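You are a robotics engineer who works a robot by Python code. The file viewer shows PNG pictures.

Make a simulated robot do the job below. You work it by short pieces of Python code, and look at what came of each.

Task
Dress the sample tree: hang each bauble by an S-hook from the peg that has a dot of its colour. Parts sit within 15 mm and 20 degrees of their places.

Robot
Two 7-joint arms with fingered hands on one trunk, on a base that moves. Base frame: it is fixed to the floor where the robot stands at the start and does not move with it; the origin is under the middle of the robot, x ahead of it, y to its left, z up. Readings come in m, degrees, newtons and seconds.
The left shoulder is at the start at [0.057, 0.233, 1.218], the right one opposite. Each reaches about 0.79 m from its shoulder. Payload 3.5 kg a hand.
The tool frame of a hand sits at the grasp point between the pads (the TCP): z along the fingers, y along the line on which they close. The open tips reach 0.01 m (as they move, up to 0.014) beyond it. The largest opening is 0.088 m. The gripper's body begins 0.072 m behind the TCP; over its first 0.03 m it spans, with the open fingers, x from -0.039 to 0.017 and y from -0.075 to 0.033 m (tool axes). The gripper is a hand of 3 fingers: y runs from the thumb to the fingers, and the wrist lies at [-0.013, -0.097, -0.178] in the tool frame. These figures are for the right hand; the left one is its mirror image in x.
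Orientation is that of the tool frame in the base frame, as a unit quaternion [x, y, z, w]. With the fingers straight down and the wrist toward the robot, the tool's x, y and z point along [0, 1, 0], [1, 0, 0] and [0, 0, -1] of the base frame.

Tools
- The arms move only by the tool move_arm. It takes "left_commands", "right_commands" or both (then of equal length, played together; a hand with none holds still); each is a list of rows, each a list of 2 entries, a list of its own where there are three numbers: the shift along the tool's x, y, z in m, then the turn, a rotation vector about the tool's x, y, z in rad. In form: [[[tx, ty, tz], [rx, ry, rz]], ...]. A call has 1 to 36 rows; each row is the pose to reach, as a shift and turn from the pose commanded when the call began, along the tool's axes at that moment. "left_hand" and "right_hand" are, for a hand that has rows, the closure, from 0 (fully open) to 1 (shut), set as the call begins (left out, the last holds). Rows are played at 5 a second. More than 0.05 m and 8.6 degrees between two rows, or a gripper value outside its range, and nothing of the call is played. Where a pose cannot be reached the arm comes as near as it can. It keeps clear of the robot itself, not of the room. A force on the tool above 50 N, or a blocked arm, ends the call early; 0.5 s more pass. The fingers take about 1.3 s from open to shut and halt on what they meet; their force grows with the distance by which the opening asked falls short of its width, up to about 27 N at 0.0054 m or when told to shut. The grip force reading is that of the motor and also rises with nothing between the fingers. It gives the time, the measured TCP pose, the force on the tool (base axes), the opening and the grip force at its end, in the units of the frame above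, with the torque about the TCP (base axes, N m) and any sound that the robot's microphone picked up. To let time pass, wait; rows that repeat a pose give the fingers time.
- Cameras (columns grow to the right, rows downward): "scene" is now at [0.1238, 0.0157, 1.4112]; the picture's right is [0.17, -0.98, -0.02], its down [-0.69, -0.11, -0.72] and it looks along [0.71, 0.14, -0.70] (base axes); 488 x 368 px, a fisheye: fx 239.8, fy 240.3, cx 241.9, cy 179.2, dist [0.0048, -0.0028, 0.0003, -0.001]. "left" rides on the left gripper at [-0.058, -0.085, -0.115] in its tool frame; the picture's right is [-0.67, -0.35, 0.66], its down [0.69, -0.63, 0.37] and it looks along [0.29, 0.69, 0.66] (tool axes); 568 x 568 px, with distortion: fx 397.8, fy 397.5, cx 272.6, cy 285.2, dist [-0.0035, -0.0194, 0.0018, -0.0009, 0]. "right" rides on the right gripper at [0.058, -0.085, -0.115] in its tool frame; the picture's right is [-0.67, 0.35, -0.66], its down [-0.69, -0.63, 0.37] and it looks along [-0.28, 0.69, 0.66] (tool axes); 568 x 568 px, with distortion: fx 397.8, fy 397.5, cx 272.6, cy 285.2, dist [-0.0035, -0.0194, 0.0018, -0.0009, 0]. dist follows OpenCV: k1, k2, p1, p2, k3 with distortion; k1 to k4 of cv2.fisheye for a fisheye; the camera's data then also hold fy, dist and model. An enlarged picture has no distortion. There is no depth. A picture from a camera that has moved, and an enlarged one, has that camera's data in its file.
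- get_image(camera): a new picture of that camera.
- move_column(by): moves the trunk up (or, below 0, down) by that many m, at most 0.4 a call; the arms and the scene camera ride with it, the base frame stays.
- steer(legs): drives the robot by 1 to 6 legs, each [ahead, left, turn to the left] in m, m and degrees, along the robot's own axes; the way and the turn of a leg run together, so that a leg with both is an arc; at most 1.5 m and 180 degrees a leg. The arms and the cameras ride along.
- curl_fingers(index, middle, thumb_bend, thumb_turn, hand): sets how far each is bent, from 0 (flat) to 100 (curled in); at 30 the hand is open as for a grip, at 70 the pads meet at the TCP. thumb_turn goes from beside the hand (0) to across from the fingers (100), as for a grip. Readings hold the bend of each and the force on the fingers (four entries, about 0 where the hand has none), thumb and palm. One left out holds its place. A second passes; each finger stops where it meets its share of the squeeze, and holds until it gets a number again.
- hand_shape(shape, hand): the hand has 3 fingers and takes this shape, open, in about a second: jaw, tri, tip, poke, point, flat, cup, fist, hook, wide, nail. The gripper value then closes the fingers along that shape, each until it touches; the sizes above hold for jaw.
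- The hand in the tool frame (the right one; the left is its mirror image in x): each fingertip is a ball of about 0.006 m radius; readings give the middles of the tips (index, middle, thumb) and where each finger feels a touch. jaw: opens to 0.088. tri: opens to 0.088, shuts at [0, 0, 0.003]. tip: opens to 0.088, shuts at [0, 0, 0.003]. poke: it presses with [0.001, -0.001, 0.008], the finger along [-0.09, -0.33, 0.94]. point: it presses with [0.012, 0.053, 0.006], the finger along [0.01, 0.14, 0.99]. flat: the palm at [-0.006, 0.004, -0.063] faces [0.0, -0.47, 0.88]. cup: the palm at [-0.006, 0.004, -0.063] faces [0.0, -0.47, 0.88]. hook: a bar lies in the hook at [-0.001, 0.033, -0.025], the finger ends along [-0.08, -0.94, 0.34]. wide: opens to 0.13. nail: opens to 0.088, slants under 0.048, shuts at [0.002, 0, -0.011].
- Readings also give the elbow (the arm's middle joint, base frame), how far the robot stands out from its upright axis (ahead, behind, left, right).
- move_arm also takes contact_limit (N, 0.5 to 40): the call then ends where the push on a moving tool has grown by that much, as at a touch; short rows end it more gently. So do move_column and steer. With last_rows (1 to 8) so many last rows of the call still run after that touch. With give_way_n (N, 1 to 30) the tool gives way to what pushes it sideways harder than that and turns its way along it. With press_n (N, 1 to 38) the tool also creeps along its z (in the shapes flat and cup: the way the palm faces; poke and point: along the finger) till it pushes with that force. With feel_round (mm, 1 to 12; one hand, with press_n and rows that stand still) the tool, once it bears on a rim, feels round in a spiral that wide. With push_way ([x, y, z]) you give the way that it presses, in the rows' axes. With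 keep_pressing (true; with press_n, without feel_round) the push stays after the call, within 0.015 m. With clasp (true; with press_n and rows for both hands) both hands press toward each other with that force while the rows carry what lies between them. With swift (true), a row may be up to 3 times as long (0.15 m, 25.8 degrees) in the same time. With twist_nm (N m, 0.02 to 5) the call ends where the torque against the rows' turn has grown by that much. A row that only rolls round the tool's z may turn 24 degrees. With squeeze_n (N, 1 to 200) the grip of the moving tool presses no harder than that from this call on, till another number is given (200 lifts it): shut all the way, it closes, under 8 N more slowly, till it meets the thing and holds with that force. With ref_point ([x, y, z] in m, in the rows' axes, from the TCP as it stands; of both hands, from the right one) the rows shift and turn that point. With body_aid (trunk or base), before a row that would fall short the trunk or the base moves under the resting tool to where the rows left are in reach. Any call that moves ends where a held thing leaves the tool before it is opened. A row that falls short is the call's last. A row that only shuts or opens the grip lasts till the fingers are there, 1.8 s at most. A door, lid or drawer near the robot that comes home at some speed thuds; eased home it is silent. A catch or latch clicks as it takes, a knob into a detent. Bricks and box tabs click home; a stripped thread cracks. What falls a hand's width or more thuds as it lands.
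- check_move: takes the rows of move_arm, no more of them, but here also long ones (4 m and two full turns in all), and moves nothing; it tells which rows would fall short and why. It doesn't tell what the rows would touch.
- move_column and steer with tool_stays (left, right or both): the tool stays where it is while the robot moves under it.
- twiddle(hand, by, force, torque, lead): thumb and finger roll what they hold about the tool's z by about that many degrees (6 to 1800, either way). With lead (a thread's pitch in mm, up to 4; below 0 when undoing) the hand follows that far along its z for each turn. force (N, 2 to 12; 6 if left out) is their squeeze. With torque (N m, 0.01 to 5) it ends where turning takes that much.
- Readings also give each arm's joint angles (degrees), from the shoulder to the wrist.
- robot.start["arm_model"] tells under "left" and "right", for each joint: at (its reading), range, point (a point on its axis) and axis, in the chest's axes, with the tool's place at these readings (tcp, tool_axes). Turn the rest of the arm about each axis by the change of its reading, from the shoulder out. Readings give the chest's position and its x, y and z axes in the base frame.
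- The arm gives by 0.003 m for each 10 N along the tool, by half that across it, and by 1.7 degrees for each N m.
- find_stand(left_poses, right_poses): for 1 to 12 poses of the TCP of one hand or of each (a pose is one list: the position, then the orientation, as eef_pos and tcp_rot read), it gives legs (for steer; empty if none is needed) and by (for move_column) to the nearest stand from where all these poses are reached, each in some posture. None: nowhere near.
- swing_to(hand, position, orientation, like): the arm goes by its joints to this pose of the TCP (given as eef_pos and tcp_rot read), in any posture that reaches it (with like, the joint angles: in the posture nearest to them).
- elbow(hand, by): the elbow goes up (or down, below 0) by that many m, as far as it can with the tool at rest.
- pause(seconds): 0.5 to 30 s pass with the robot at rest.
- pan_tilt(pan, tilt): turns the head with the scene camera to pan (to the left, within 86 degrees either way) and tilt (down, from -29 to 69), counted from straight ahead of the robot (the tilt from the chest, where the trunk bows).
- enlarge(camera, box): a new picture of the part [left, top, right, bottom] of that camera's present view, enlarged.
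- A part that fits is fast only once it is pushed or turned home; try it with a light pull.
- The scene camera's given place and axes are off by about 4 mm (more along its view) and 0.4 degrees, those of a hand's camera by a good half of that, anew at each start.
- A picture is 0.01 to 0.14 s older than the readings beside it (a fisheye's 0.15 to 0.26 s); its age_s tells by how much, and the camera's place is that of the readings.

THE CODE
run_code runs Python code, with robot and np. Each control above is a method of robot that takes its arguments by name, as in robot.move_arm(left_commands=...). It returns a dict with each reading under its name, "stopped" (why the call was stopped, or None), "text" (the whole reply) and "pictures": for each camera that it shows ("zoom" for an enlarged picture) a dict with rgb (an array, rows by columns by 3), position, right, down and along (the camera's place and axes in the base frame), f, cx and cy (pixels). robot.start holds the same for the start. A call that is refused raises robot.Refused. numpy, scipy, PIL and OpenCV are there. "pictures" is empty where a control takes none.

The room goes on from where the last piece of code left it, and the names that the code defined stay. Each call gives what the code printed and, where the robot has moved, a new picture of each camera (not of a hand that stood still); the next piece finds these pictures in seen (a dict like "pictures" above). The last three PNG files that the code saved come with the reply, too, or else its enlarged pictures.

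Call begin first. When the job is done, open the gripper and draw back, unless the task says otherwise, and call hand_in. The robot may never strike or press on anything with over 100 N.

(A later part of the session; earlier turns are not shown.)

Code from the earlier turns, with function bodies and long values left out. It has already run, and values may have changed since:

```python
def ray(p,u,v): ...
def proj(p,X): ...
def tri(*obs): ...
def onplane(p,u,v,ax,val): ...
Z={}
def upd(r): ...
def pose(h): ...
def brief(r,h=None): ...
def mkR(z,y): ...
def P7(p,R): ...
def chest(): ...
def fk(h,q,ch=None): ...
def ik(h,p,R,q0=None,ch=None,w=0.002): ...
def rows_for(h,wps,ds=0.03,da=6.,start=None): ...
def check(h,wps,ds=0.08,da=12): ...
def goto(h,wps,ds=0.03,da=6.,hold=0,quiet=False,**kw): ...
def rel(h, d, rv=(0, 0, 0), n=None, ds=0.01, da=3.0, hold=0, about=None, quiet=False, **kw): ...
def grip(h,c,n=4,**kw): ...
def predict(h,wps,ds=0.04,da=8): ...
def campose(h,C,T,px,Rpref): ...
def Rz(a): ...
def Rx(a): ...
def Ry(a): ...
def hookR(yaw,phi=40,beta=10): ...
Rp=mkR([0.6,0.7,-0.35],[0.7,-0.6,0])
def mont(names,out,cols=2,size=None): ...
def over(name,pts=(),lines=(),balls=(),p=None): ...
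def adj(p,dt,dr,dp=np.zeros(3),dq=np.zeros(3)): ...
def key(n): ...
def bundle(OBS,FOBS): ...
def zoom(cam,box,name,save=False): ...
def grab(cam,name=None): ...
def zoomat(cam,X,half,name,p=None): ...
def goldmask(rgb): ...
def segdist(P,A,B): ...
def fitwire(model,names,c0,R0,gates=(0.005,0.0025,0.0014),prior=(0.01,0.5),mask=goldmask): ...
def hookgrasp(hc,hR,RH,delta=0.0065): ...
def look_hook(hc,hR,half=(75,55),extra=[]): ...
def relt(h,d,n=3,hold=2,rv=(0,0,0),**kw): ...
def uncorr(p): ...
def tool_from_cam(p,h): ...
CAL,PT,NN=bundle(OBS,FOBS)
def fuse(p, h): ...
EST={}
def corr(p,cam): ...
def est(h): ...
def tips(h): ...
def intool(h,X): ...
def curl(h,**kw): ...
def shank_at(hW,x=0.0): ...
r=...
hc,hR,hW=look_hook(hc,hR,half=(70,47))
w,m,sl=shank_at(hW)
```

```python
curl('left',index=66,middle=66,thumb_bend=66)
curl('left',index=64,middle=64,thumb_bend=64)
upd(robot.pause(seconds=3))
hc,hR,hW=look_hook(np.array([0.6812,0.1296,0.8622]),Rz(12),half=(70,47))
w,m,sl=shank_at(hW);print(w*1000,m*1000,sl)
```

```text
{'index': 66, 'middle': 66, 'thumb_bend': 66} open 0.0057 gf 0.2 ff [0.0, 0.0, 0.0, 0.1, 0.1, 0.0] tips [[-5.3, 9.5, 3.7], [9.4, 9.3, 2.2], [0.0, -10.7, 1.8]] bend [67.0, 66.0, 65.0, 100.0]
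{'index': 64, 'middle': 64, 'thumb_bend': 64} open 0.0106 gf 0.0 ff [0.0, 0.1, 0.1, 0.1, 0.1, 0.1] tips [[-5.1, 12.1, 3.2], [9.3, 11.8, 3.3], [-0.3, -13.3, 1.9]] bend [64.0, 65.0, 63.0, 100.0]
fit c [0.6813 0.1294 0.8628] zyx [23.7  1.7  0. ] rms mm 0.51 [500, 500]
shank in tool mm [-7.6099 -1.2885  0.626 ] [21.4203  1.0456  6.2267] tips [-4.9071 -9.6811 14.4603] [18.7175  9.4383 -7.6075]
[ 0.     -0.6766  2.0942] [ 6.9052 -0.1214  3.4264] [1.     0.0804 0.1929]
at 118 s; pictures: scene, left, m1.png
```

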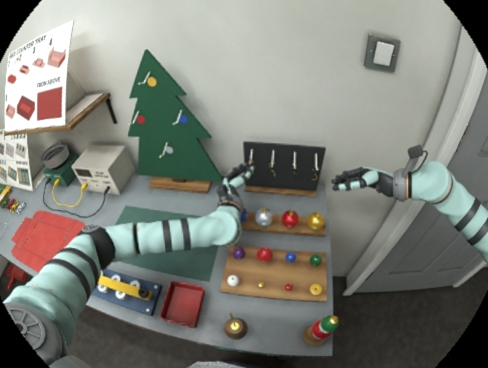

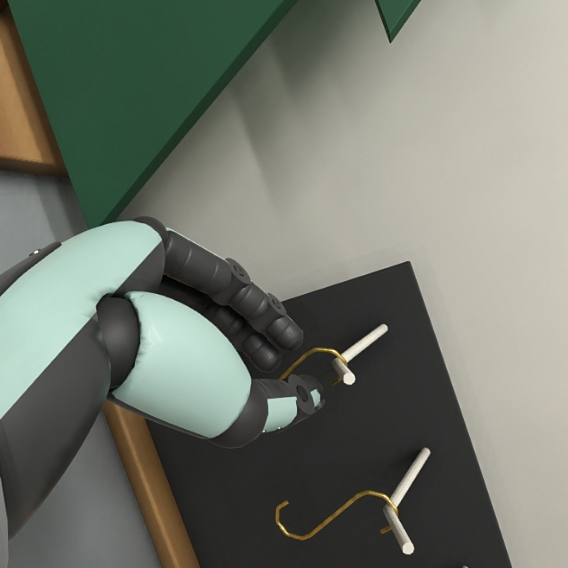

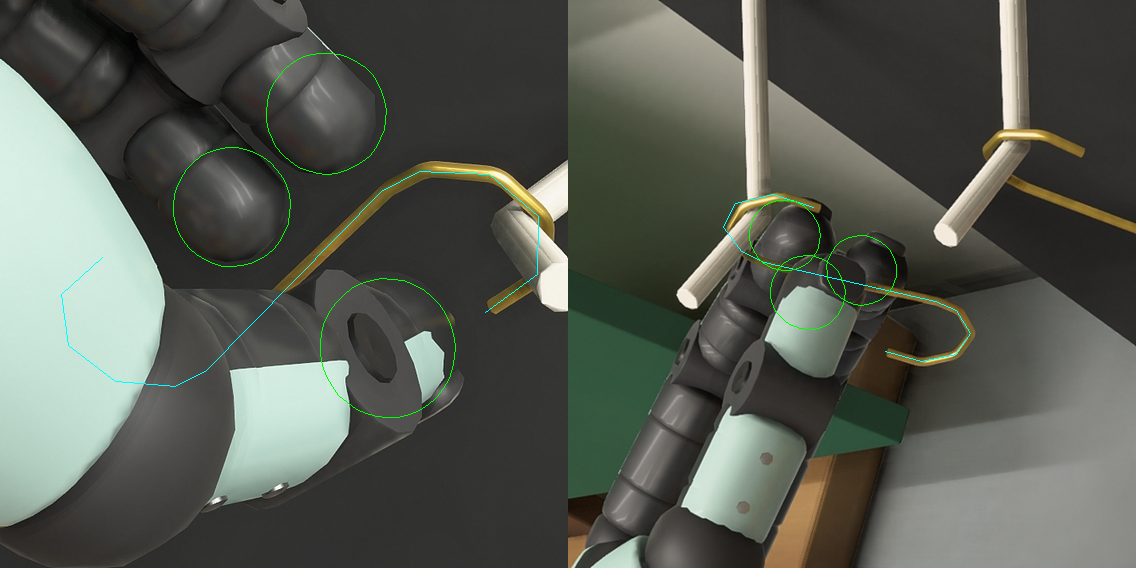

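```python
relt('left',[0,0,-0.0008],n=1)
def snap(i,half=(60,47)):
    p=pose('left')[0];zoom('left',[240,310,360,430],'L%d'%i);zoomat('right',p+[0,0,-0.003],47,'R%d'%i)
curl('left',index=67,middle=67,thumb_bend=67)
curl('left',index=69,middle=69,thumb_bend=69);snap(0)
curl('left',index=70,middle=70,thumb_bend=69.5);snap(1)
r=upd(robot.pause(seconds=3));print(r['left_finger forces'],r['left_fingertips'],r['left_gripper_force']);snap(2)
mont(['L0','L1','L2','R0','R1','R2'],'m1',cols=3)
```

```text
left pos [0.6788, 0.1345, 0.8686] q [0.054, 0.618, -0.361, 0.696] F [0.2, 0.6, -0.1] open 0.0106 gf 0.1 J [56.7, 40.3, -65.3, 88.4, 123.8, 70.6, 20.1] elb [0.3064, 0.3722, 0.9301]
{'index': 67, 'middle': 67, 'thumb_bend': 67} open 0.0044 gf 0.1 ff [0.0, 0.0, 0.0, 0.0, 0.0, 0.0] tips [[-4.7, 9.6, 3.0], [9.6, 9.2, 2.6], [0.0, -10.3, 2.0]] bend [68.0, 67.0, 66.0, 100.0]
{'index': 69, 'middle': 69, 'thumb_bend': 69} open 0.0004 gf 0.1 ff [0.0, 0.0, 0.0, 0.0, 0.0, 0.0] tips [[-4.6, 6.3, 3.5], [8.9, 7.0, 2.8], [-1.0, -8.2, 1.9]] bend [70.0, 69.0, 67.0, 100.0]
{'index': 70, 'middle': 70, 'thumb_bend': 69.5} open 0.0001 gf 0.0 ff [0.1, 0.0, 0.1, 0.0, 0.0, 0.1] tips [[-4.8, 5.3, 3.1], [9.7, 6.1, 2.5], [0.4, -8.2, 2.3]] bend [70.0, 70.0, 68.0, 100.0]
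[0.1, 0.0, 0.0, 0.1, 0.1, 0.0] [[-0.0048, 0.0053, 0.0031], [0.0097, 0.0061, 0.0025], [0.0004, -0.0082, 0.0023]] 0.4
at 125 s; pictures: scene, left, m1.png
```

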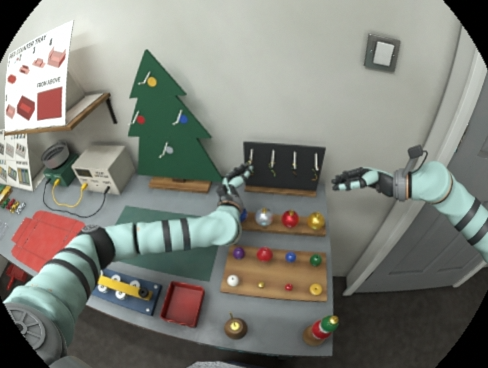

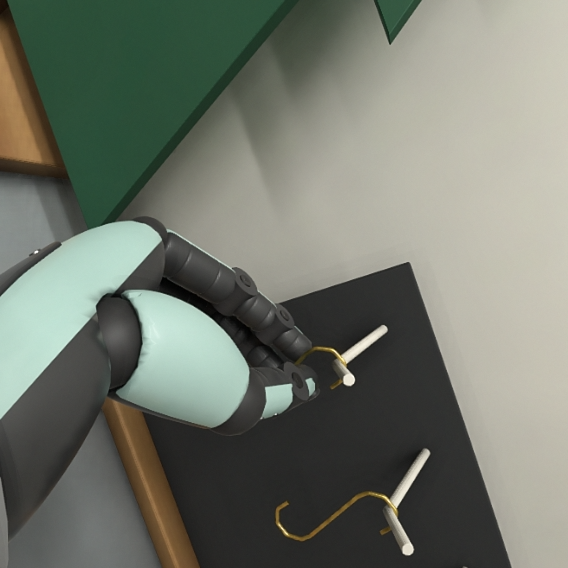

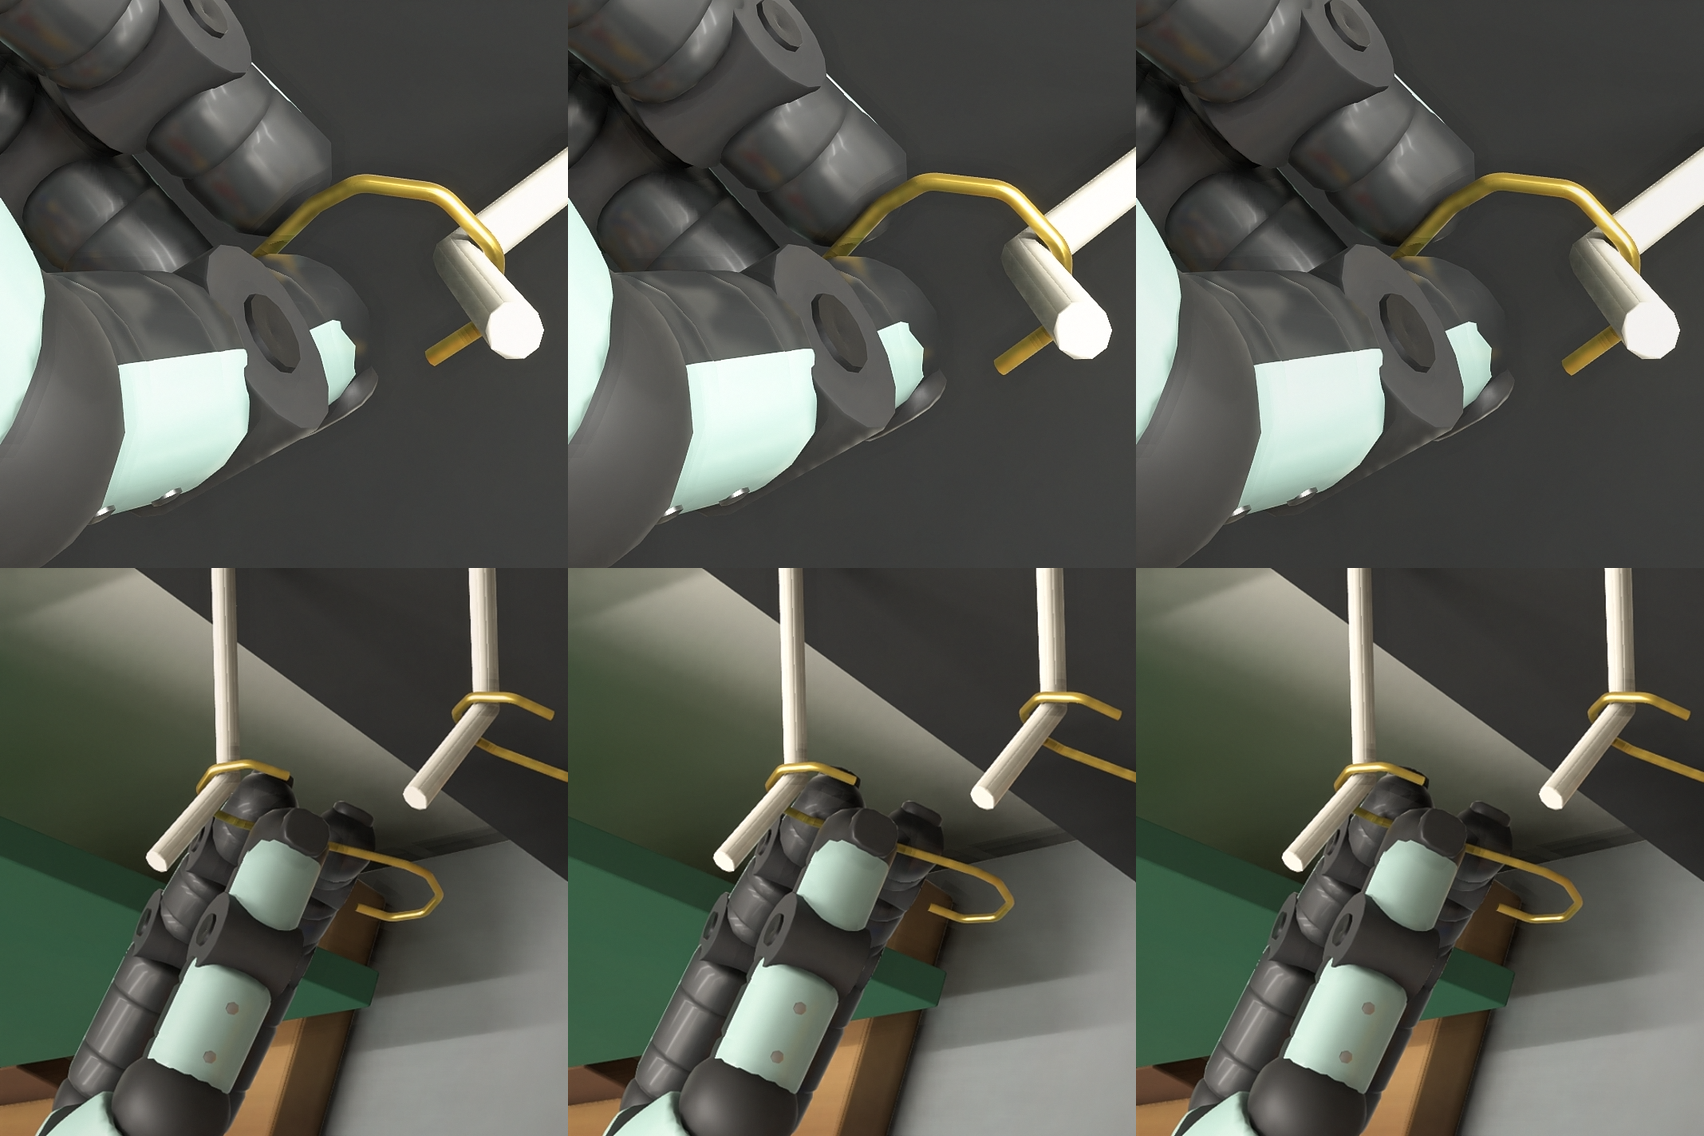

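```python
curl('left',thumb_bend=70.2);snap(0)
curl('left',thumb_bend=70.8);snap(1)
r=upd(robot.pause(seconds=3));print(r['left_finger forces'],r['left_fingertips'],r['left_gripper_force']);snap(2)
print([l for l in r['text'].split('\n') if 'touch' in l])
mont(['L0','L1','L2','R0','R1','R2'],'m1',cols=3)
```

```text
{'thumb_bend': 70.2} open 0.0001 gf 0.0 ff [0.2, 0.1, 0.1, 0.0, 0.3, 0.0] tips [[-4.8, 5.3, 3.1], [9.7, 6.1, 2.5], [-0.5, -6.7, 2.7]] bend [70.0, 70.0, 68.0, 100.0]
{'thumb_bend': 70.8} open 0.0001 gf 0.1 ff [0.2, 0.1, 0.0, 0.1, 0.3, 0.1] tips [[-4.8, 5.3, 3.1], [9.7, 6.1, 2.5], [-0.5, -6.7, 2.7]] bend [70.0, 70.0, 68.0, 100.0]
[0.1, 0.0, 0.0, 0.0, 0.2, 0.0] [[-0.0048, 0.0053, 0.0031], [0.0097, 0.0061, 0.0025], [-0.0005, -0.0067, 0.0027]] 0.2
[]
at 129 s; pictures: scene, m1.png
```

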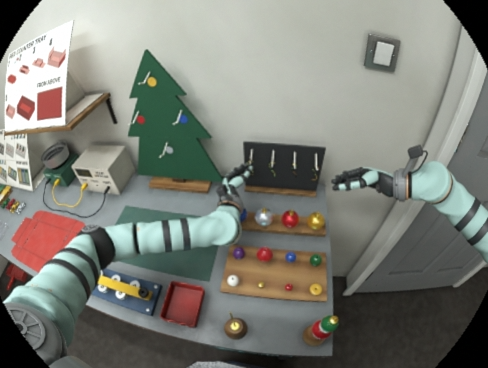

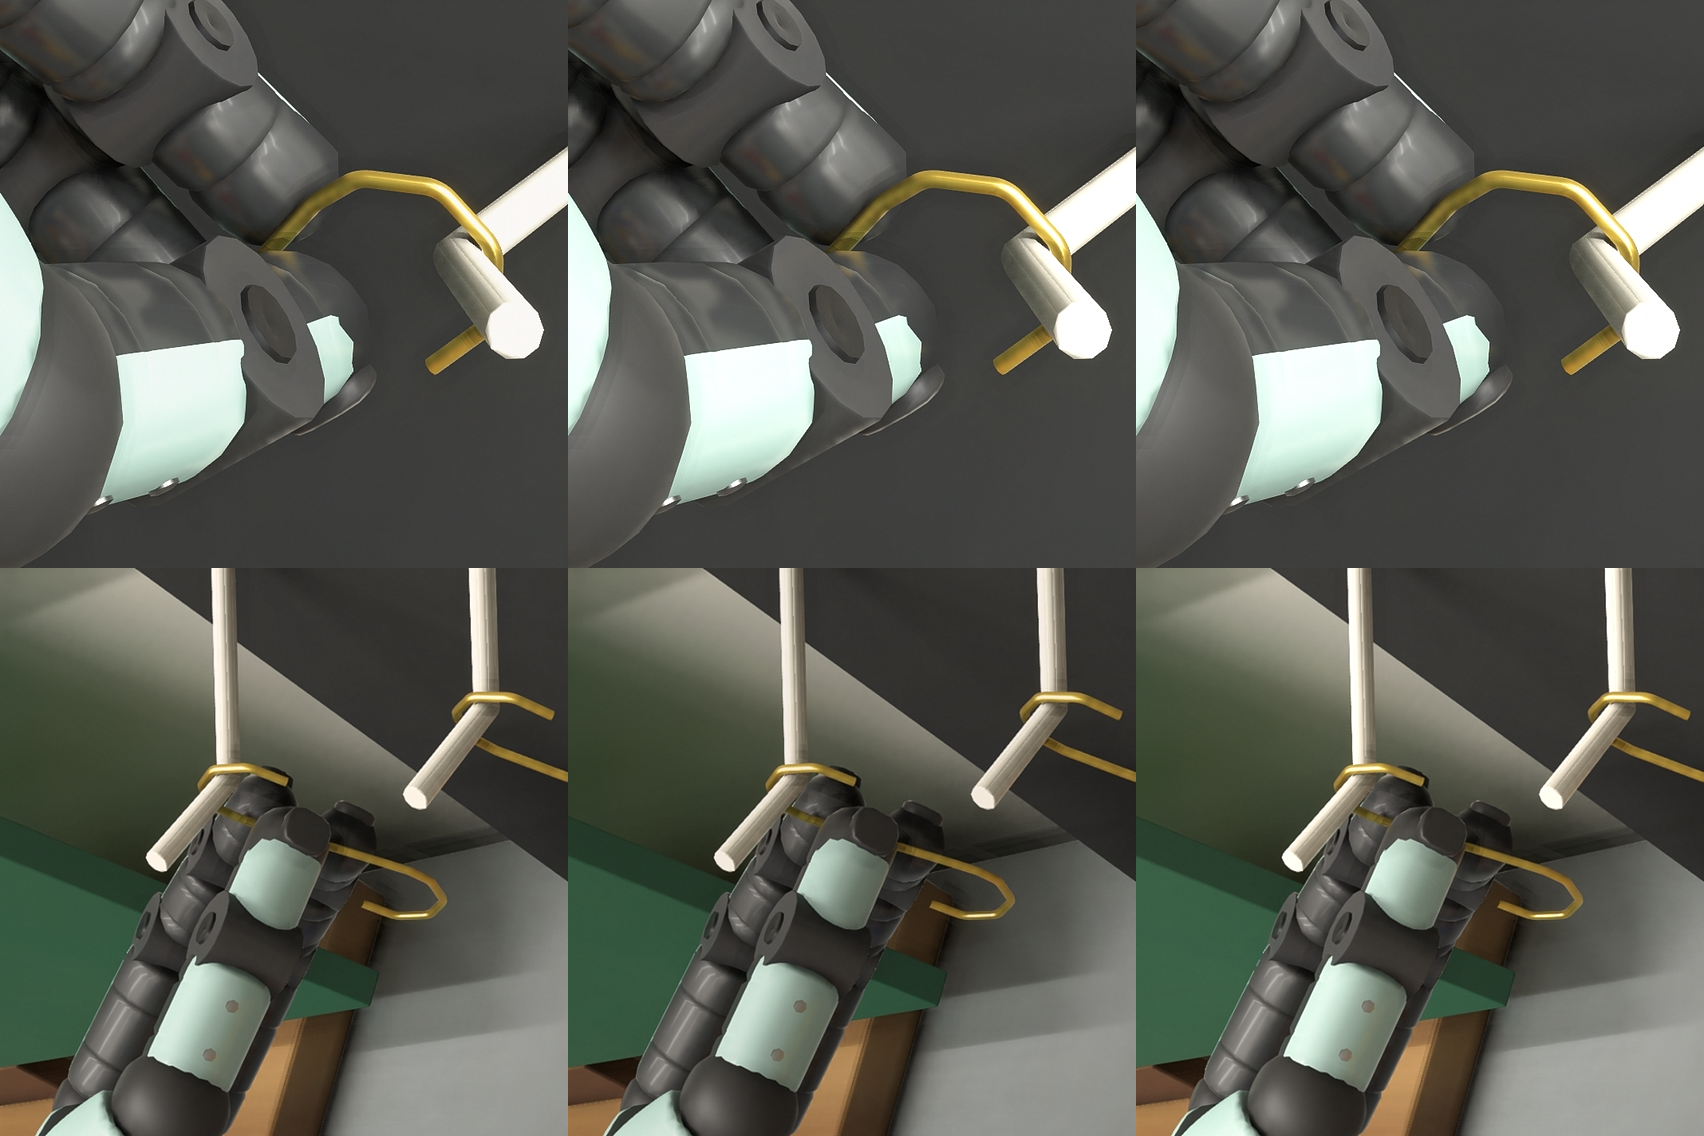

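```python
hc,hR,hW=look_hook(hc,hR,half=(70,47))
def pegclear(X,peg):
    peg=np.array(peg);A,B=peg[:-1],peg[1:];return segdist(np.atleast_2d(X),A,B)
def dense(W,n=6): return np.concatenate([np.linspace(a,b,n) for a,b in zip(W[:-1],W[1:])])
peg1=np.array([PT['p1'],[0.6812,0.1296,0.885],[0.720,0.1328,0.8995]])
for dz in [0,0.003,0.005]: print(dz,'tips',(pegclear(tips('left')+[0,0,dz],peg1)-0.0085)*1000,'wire',(pegclear(dense(hW)+[0,0,dz],peg1).min()-0.003)*1000)
snap(0)
rel('left',[-0.001,0,0.003],n=3,hold=2);snap(1)
r=upd(robot.pause(seconds=5));print(r['left_finger forces']);snap(2)
mont(['L0','L1','L2','R0','R1','R2'],'m1',cols=3)
```

```text
fit c [0.6815 0.129  0.863 ] zyx [ 9.1  1.2 -2.1] rms mm 0.51 [500, 500]
shank in tool mm [-7.3272  0.1094  2.0502] [22.0492 -0.9658  5.9788] tips [ -4.6185 -11.4913  13.3292] [19.3406 10.6349 -5.3003]
0 tips [ 8.1792 18.8363  5.1473] wire -0.4431677116122218
0.003 tips [ 5.8754 15.8893  2.3334] wire 2.1653297394896334
0.005 tips [ 4.4802 13.9325  0.4696] wire 3.955006414757382
left pos [0.6772, 0.1341, 0.8694] q [0.054, 0.618, -0.361, 0.696] F [0.4, 1.0, -0.3] open 0.0001 gf 0.3 J [56.7, 40.6, -65.2, 89.2, 124.0, 71.0, 19.4] elb [0.306, 0.3724, 0.9315]
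[0.2, 0.0, 0.0, 0.1, 0.3, 0.1]
at 136 s; pictures: scene, left, m1.png
```

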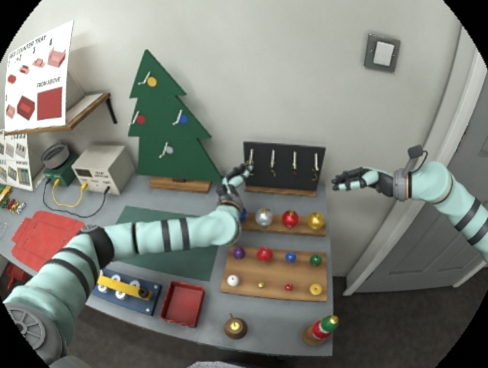

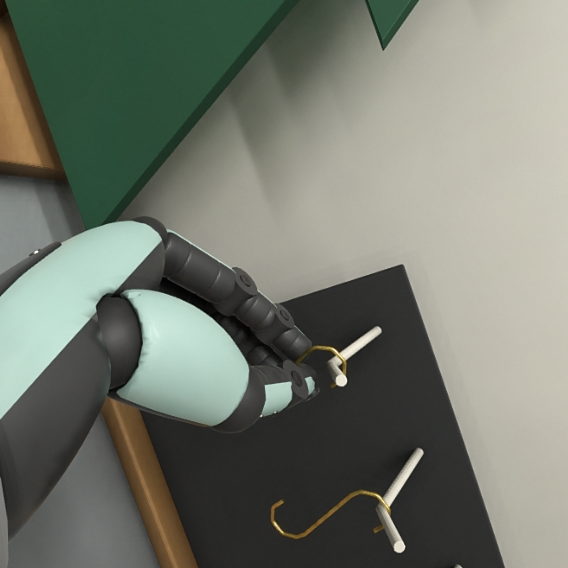

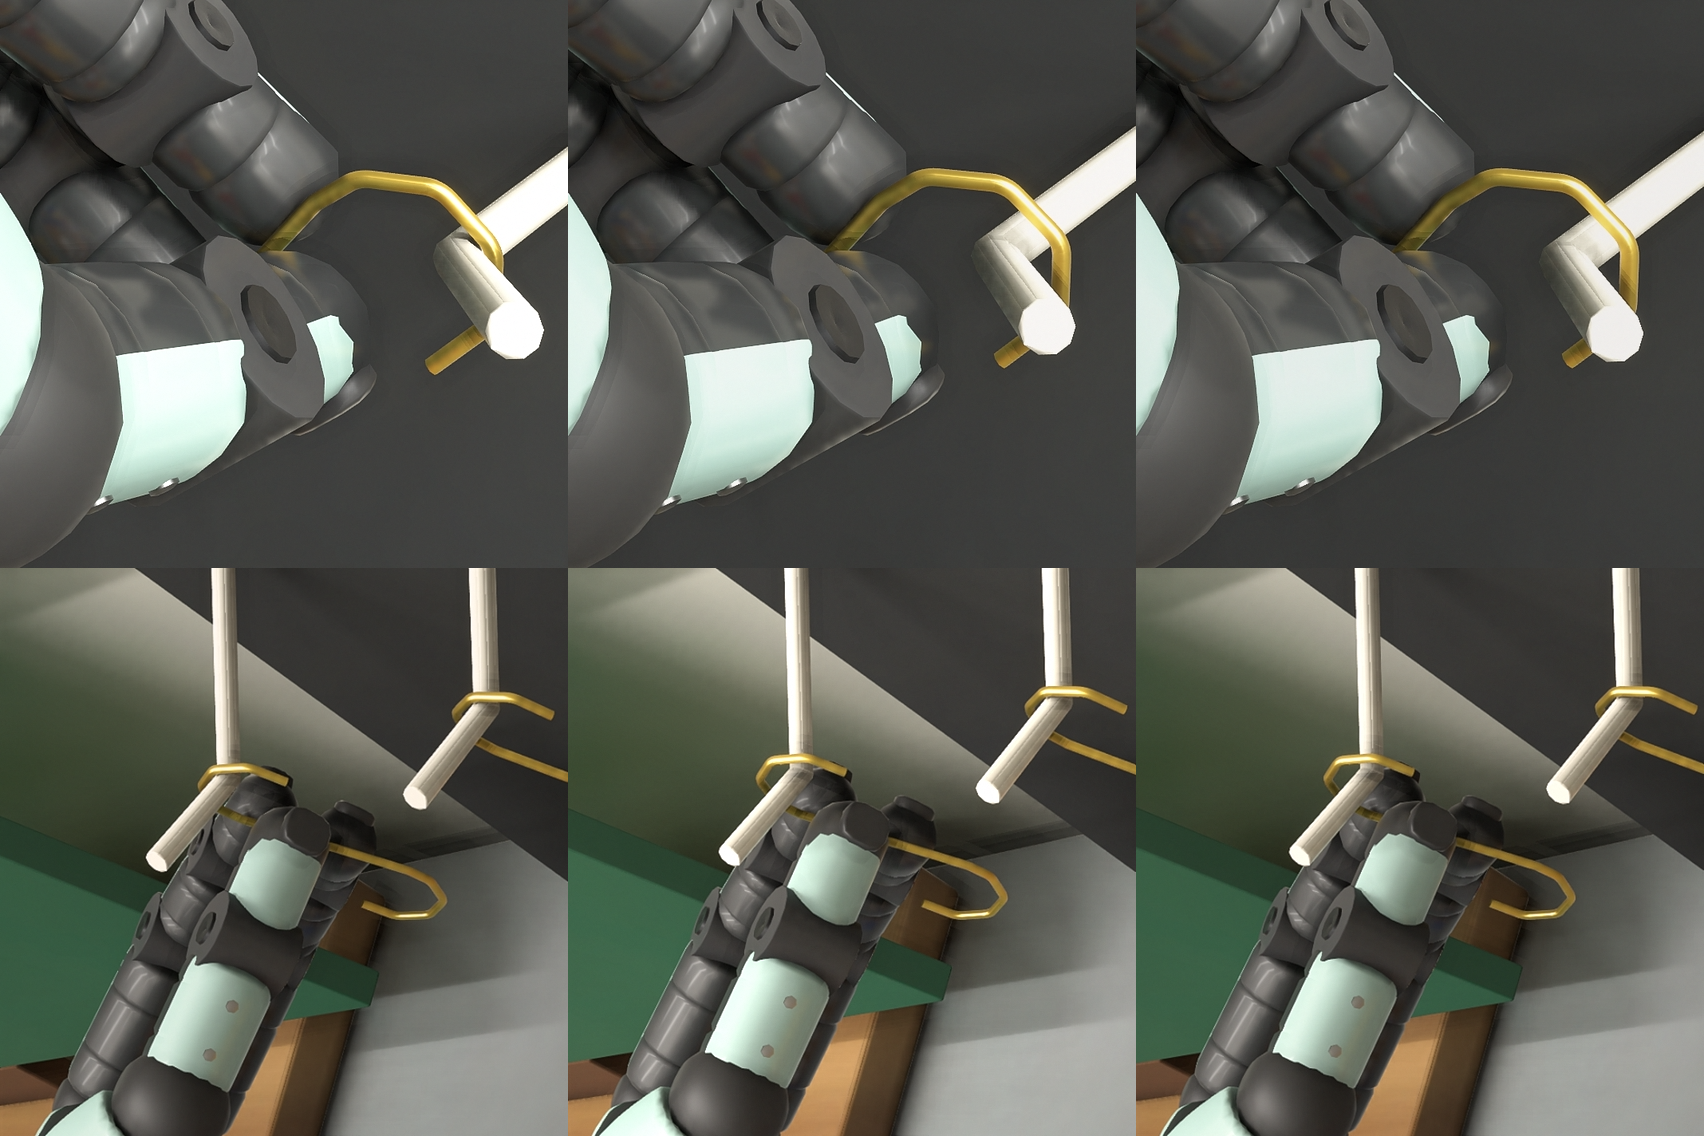

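```python
dtip=np.array([-0.0196,-0.0016,0.0077]);dtip/=np.linalg.norm(dtip)
r=rel('left',dtip*0.032,n=12,hold=1);print(r['left_finger forces'])
hc,hR,hW=look_hook(hc+dtip*0.032+[-0.001,0,0.003],hR,half=(70,47))
for k,a,b in [('blue root',('l2',179,126),('tb1',342,434)),('blue knee',('l2',267,221),('tb1',130,418)),('blue tip',('l2',283,262),('tb1',155,302)),('sil root',('l2',247,368),('ts1',468,415)),('sil knee',('l2',325,456),('ts1',184,395)),('sil tip',('l2',340,497),('ts1',101,295))]:
    print(k,tri((Z[a[0]],*a[1:]),(Z[b[0]],*b[1:])))
```

```text
left pos [0.6461, 0.1331, 0.8804] q [0.054, 0.617, -0.36, 0.697] F [-0.3, 0.6, 0.8] open 0.0001 gf 0.2 J [55.1, 43.7, -65.8, 98.2, 122.9, 77.5, 14.6] elb [0.3013, 0.3881, 0.9347]
[0.2, 0.2, 0.0, 0.0, 0.3, 0.1]
fit c [0.6503 0.1277 0.8755] zyx [13.1  2.1 -0.7] rms mm 0.47 [500, 500]
shank in tool mm [-7.584   0.7612  3.0733] [21.8103  0.6101  7.0126] tips [-4.6165 -9.9568 15.1334] [18.8428 11.3281 -5.0475]
blue root (array([0.6892, 0.3129, 1.0255]), array([0.0002, 0.0002]))
blue knee (array([0.6524, 0.3097, 1.0102]), array([0.0001, 0.0001]))
blue tip (array([0.632 , 0.3084, 1.018 ]), array([0.0003, 0.0003]))
sil root (array([0.6837, 0.3806, 0.9182]), array([0.0004, 0.0004]))
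sil knee (array([0.6463, 0.3769, 0.9035]), array([0.0003, 0.0003]))
sil tip (array([0.6268, 0.376 , 0.9107]), array([0.0002, 0.0002]))
at 138 s; pictures: scene, left, m1.png
```

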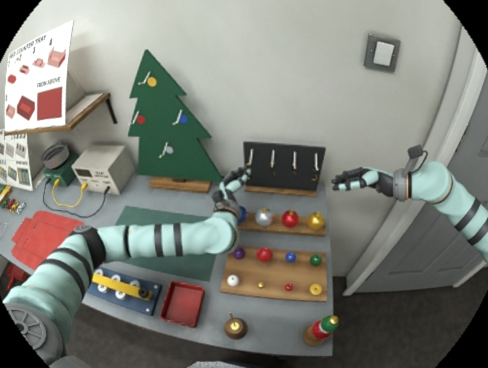

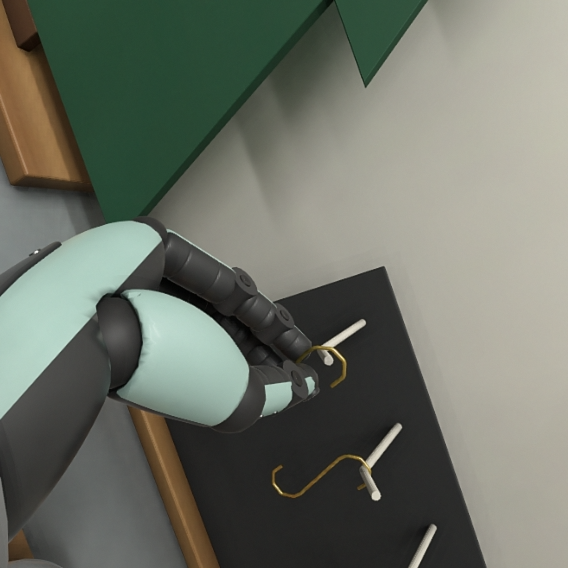

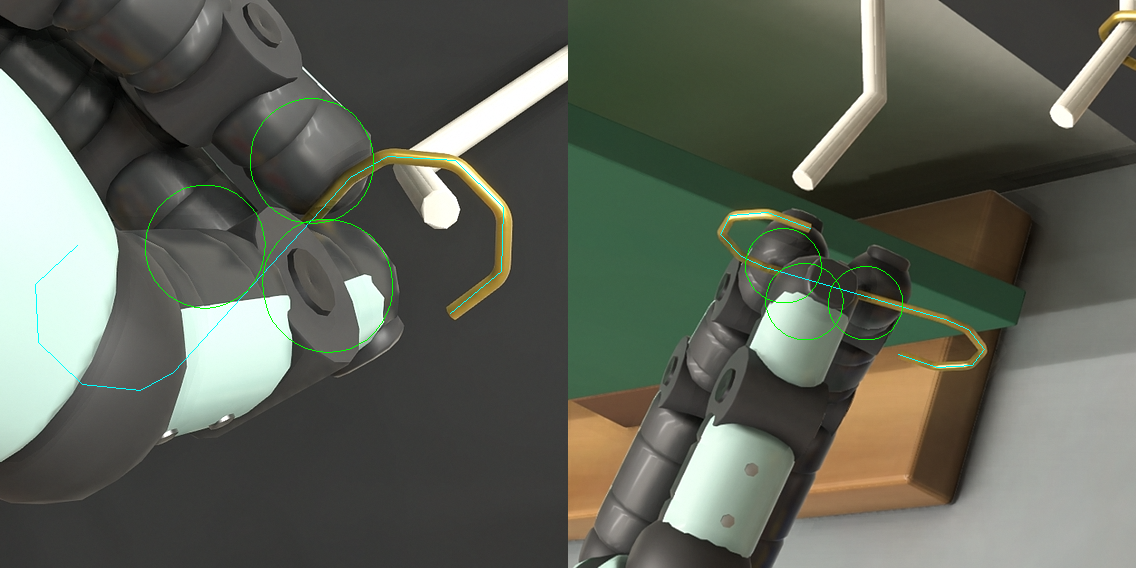

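```python
def obs(C,T,px=(200,200),pref=None):
    p,R=campose('right',np.array(C,float),T,px,pref or Rp)
    t=check('right',[(p,R)])
    if not t.startswith('every row'): print(t);return
    goto('right',(p,R),ds=0.02,da=4,hold=1)
PEG={'blue':np.array([[0.632,0.3084,1.018],[0.6524,0.3097,1.0102],[0.6892,0.3129,1.0255]]),'silver':np.array([[0.6268,0.376,0.9107],[0.6463,0.3769,0.9035],[0.6837,0.3806,0.9182]])}
HT=(intool('left',hc),EST['left'][1].inv()*hR)   # hook in the tool frame
obs([0.55,-0.04,1.12],[0.65,0.33,0.99])
def hook_now():
    p,R=est('left');return p+R.apply(HT[0]),R*HT[1]
K=PEG['blue'][1];pre=K+[0,0,-0.0195]+dtip*0.045
p0,R0=pose('left');d=pre-hc
wps=[(p0+[-0.04,0.01,0.03],R0),(p0+d+[-0.02,0,0],R0),(p0+d,R0)]
print(check('left',wps))
r=goto('left',wps,ds=0.012,hold=2);print(r['left_finger forces'])
hc,hR,hW=look_hook(*hook_now(),half=(75,47))
```

```text
right pos [0.5458, 0.084, 1.0281] q [-0.464, -0.58, -0.222, 0.632] F [-0.2, 0.2, 0.5] open 0.0076 gf 0.1 J [76.7, 37.8, -49.5, 83.9, -73.7, 48.1, -139.3] elb [0.3687, -0.3282, 1.0207]
 err mm [0.485  1.2812 1.5459] deg 0.47
every row is in reach
left fingertips at the last pose, as now bent (base frame): [[0.614, 0.315, 1.017], [0.614, 0.309, 1.004], [0.606, 0.304, 1.017]]
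left pos [0.6068, 0.3107, 1.0127] q [0.052, 0.617, -0.361, 0.697] F [0.0, 0.0, -0.1] open 0.0001 gf 0.0 J [49.8, 84.5, -53.1, 121.0, 144.4, 60.9, 25.8] elb [0.2065, 0.5184, 1.0737]
 err mm [ 0.2336 -1.3423  0.6952] deg 0.00
[0.2, 0.1, 0.0, 0.0, 0.2, 0.0]
fit c [0.6106 0.3071 1.0082] zyx [15.2  0.2  2.7] rms mm 0.49 [500, 500]
shank in tool mm [-8.8147  0.1514  1.8853] [20.5526  2.2649  5.4434] tips [-4.9302 -9.9977 14.175 ] [16.6681 12.414  -6.8462]
at 147 s; pictures: scene, right, left, m1.png
```

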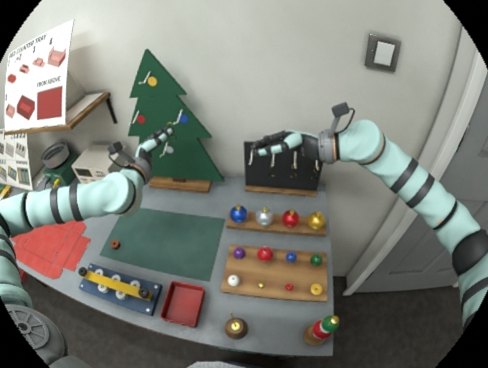

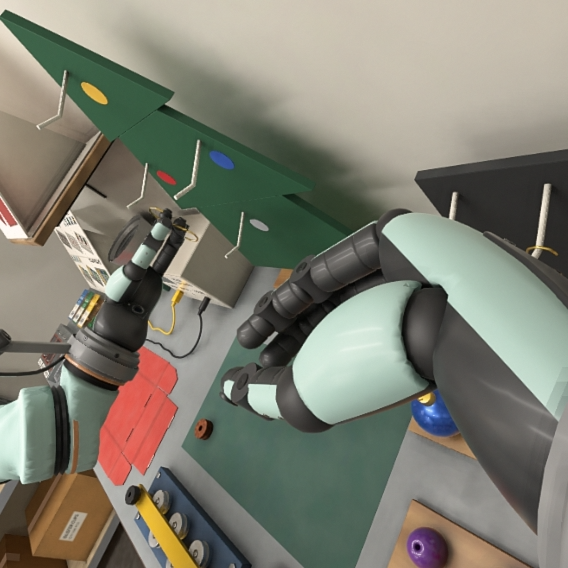

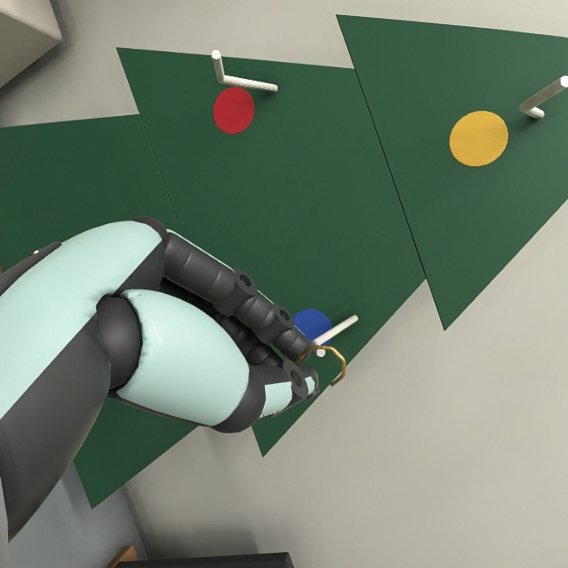

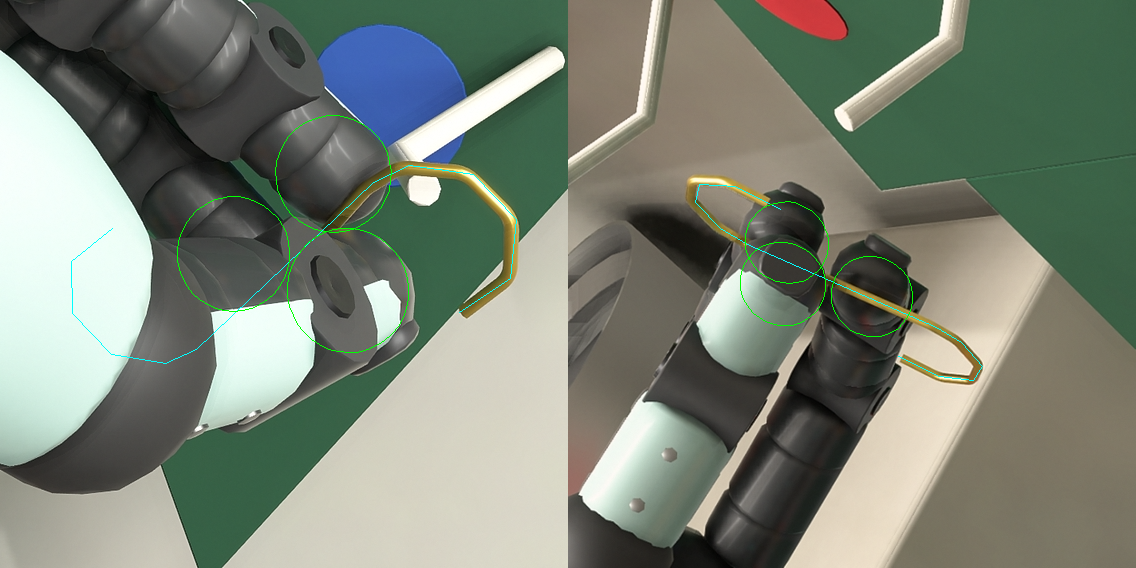

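```python
tip,e=tri((Z['L'],424,190),(Z['R'],276,120));print('tip',tip,e)
def loop_target(hc,hR): return hc+hR.apply([0,0,0.0195])
lt=loop_target(hc,hR);off=tip-lt;print(off,'perp',off-dtip*(off@dtip))
Lf,Rf=grab('left'),grab('right')
print('red',[tri((Lf,*a),(Rf,*b)) for a,b in [((216,54),(128,206)),((222,79),(143,196)),((275,88),(146,164))]])
print('gold',[tri((Lf,*a),(Rf,*b)) for a,b in [((565,82),(38,127)),((524,108),(60,115)),((541,114),(65,71))]])
r=rel('left',off+dtip*0.006,n=6,hold=2)
hc,hR,hW=look_hook(*hook_now(),half=(75,47))
```

```text
tip [0.6313 0.3084 1.0198] [0.0007 0.0007]
[ 0.0203  0.0021 -0.0078] perp [0.     0.0004 0.0002]
red [(array([0.6224, 0.445 , 1.0199]), array([0.0017, 0.0017])), (array([0.6426, 0.4464, 1.0117]), array([0.0015, 0.0015])), (array([0.6766, 0.4479, 1.0278]), array([0.0016, 0.0016]))]
gold [(array([0.6267, 0.3762, 1.1328]), array([0.0013, 0.0013])), (array([0.6472, 0.378 , 1.1248]), array([0.0013, 0.0013])), (array([0.6834, 0.3811, 1.1408]), array([0.0016, 0.0016]))]
left pos [0.6227, 0.3116, 1.0074] q [0.052, 0.617, -0.361, 0.697] F [0.2, 0.2, 0.0] open 0.0001 gf 0.4 J [51.4, 81.9, -55.1, 116.9, 143.7, 58.9, 27.0] elb [0.2113, 0.5112, 1.0693]
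fit c [0.625  0.3075 1.0034] zyx [14.4  1.6 -0.3] rms mm 0.41 [500, 500]
shank in tool mm [-8.4144 -0.4649  0.725 ] [20.9483  0.0099  4.8687] tips [ -5.3333 -10.9091  12.9951] [17.8672 10.4541 -7.4013]
at 148 s; pictures: scene, left, m1.png
```

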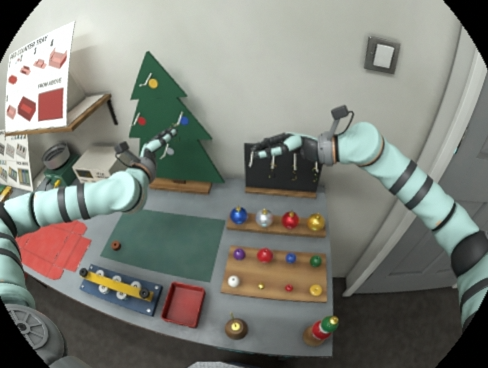

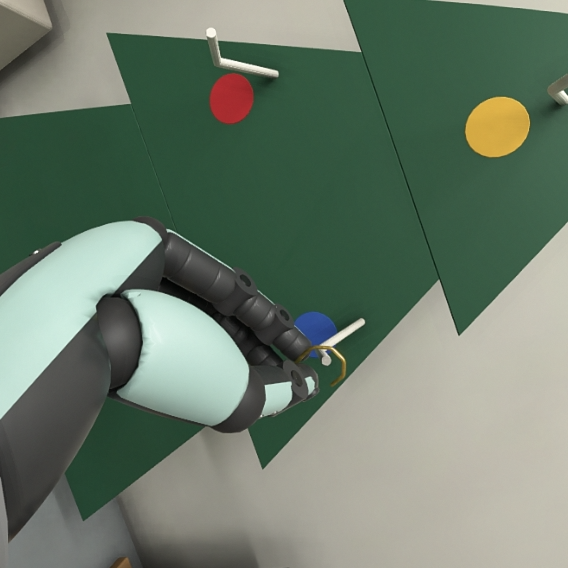

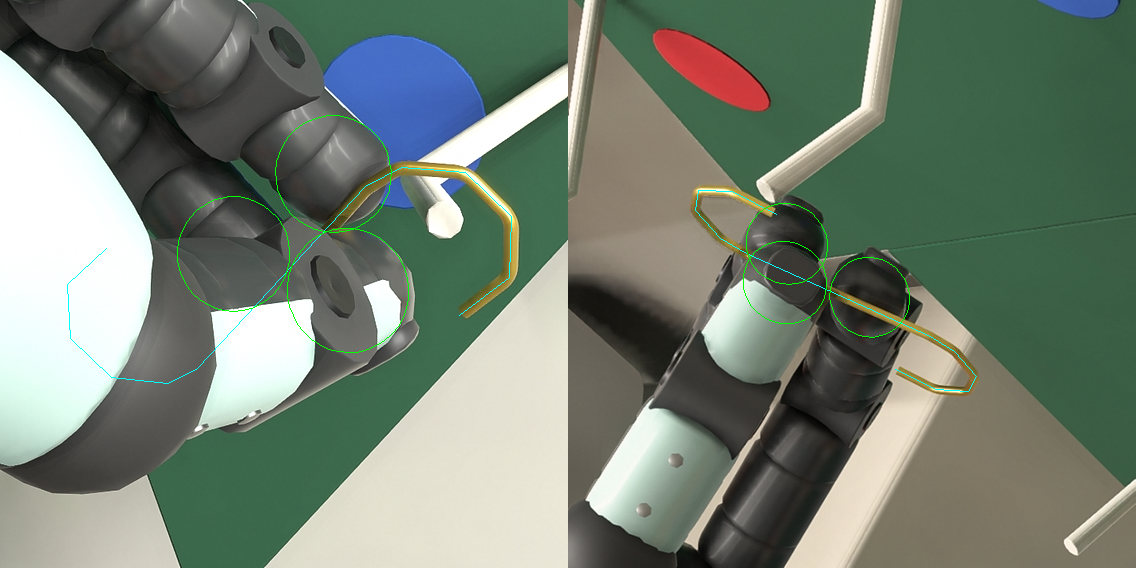

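```python
PEG['red']=np.array([[0.6224,0.445,1.0199],[0.6426,0.4464,1.0117],[0.679,0.449,1.0272]]);PEG['gold']=np.array([[0.6267,0.3762,1.1328],[0.6472,0.378,1.1248],[0.6834,0.3811,1.1408]])
tip,e=tri((Z['L'],444,219),(Z['R'],199,190));knee,e2=tri((Z['L'],413,172),(Z['R'],306,113));print(tip,e,knee,e2)
lt=loop_target(hc,hR);off=tip-lt;print(off,'perp',off-dtip*(off@dtip));print(knee-lt)
r=rel('left',off+(PEG['blue'][1]-PEG['blue'][0]),n=10,hold=2);print(r['left_finger forces'])
hc,hR,hW=look_hook(*hook_now(),half=(75,47))
```

```text
[0.6317 0.3085 1.0204] [0.0001 0.0001] [0.6518 0.311  1.0122] [0. 0.]
[ 0.0062  0.0007 -0.0024] perp [-0.      0.0002  0.    ]
[ 0.0264  0.0032 -0.0107]
left pos [0.6484, 0.3139, 0.9976] q [0.052, 0.617, -0.361, 0.697] F [0.9, 0.6, 0.5] open 0.0001 gf 0.5 J [52.9, 77.6, -55.4, 110.0, 144.0, 54.9, 27.6] elb [0.2245, 0.5033, 1.0562]
[0.1, 0.0, 0.0, 0.0, 0.2, 0.1]
fit c [0.6515 0.3101 0.9931] zyx [16.1 -0.1  2.5] rms mm 0.48 [500, 500]
shank in tool mm [-9.0122 -0.3681  0.9298] [20.2977  1.9884  4.7956] tips [ -5.2004 -10.3441  13.3829] [16.4859 11.9644 -7.6575]
at 151 s; pictures: scene, left, m1.png
```

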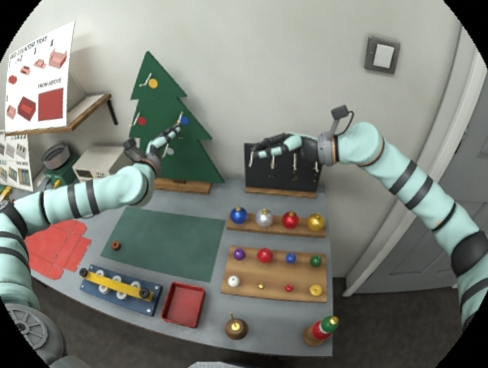

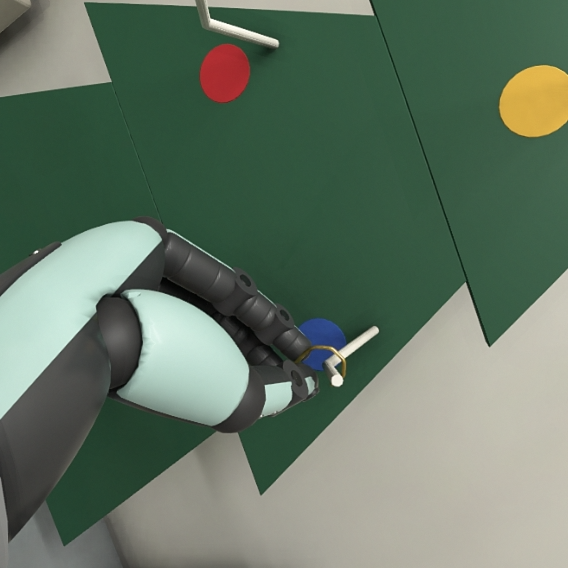

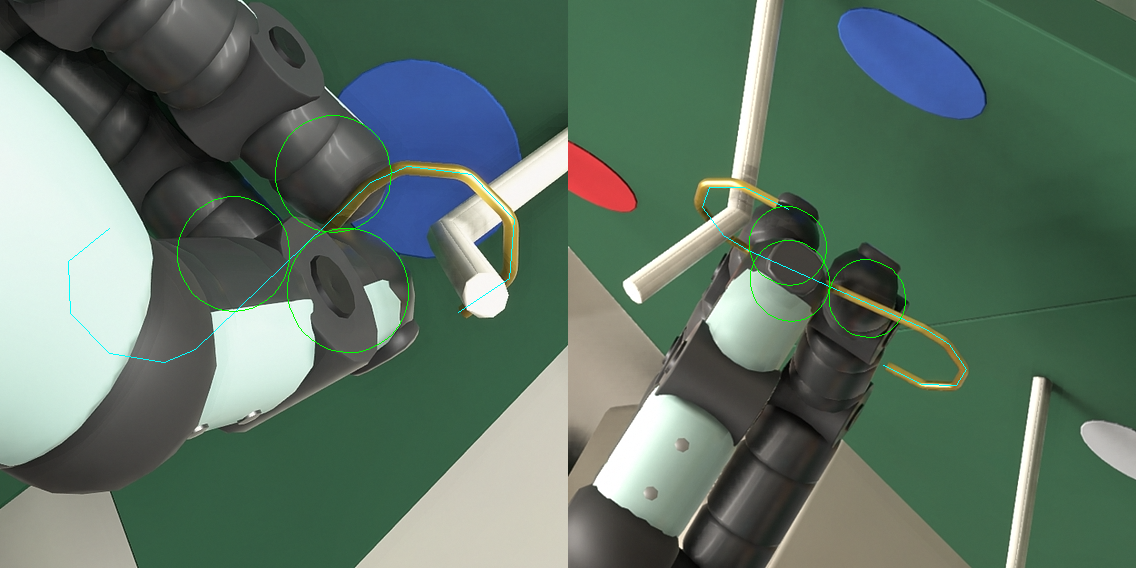

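```python
rel('left',[0,0,-0.003],n=3,hold=1)
curl('left',index=68,middle=68,thumb_bend=67)
curl('left',index=64,middle=64,thumb_bend=64)
relt('left',[0,0,-0.035],n=10)
upd(robot.pause(seconds=2))
hc,hR,hW=look_hook(PEG['blue'][1]+[0,0,-0.0215],Rz(12),half=(75,47))
```

```text
left pos [0.6491, 0.314, 0.9948] q [0.052, 0.617, -0.361, 0.697] F [-0.2, 0.2, -0.1] open 0.0001 gf 0.2 J [52.7, 77.3, -55.4, 109.6, 143.6, 54.8, 27.8] elb [0.2287, 0.5028, 1.0531]
{'index': 68, 'middle': 68, 'thumb_bend': 67} open 0.0035 gf 0.1 ff [0.1, 0.0, 0.0, 0.0, 0.1, 0.0] tips [[-5.6, 7.0, 3.2], [8.3, 7.6, 2.9], [0.5, -9.8, 1.7]] bend [69.0, 68.0, 66.0, 100.0]
{'index': 64, 'middle': 64, 'thumb_bend': 64} open 0.01 gf 0.1 ff [0.1, 0.1, 0.1, 0.1, 0.0, 0.0] tips [[-5.8, 11.4, 3.0], [8.6, 12.2, 2.9], [-0.2, -12.0, 2.1]] bend [65.0, 64.0, 64.0, 100.0]
left pos [0.6202, 0.3318, 0.9851] q [0.052, 0.617, -0.361, 0.697] F [-0.7, 0.3, 0.0] open 0.0109 gf 0.2 J [46.9, 82.2, -53.9, 114.1, 139.3, 55.4, 32.6] elb [0.2028, 0.5148, 1.0642]
fit c [0.6522 0.3102 0.989 ] zyx [15.4 -1.4  1.2] rms mm 0.52 [500, 500]
shank in tool mm [-8.5102  0.1753 35.9898] [20.7062  2.3285 40.6083] tips [ -5.0264 -10.1226  48.2757] [17.2223 12.6264 28.3223]
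at 158 s; pictures: scene, left, m1.png
```

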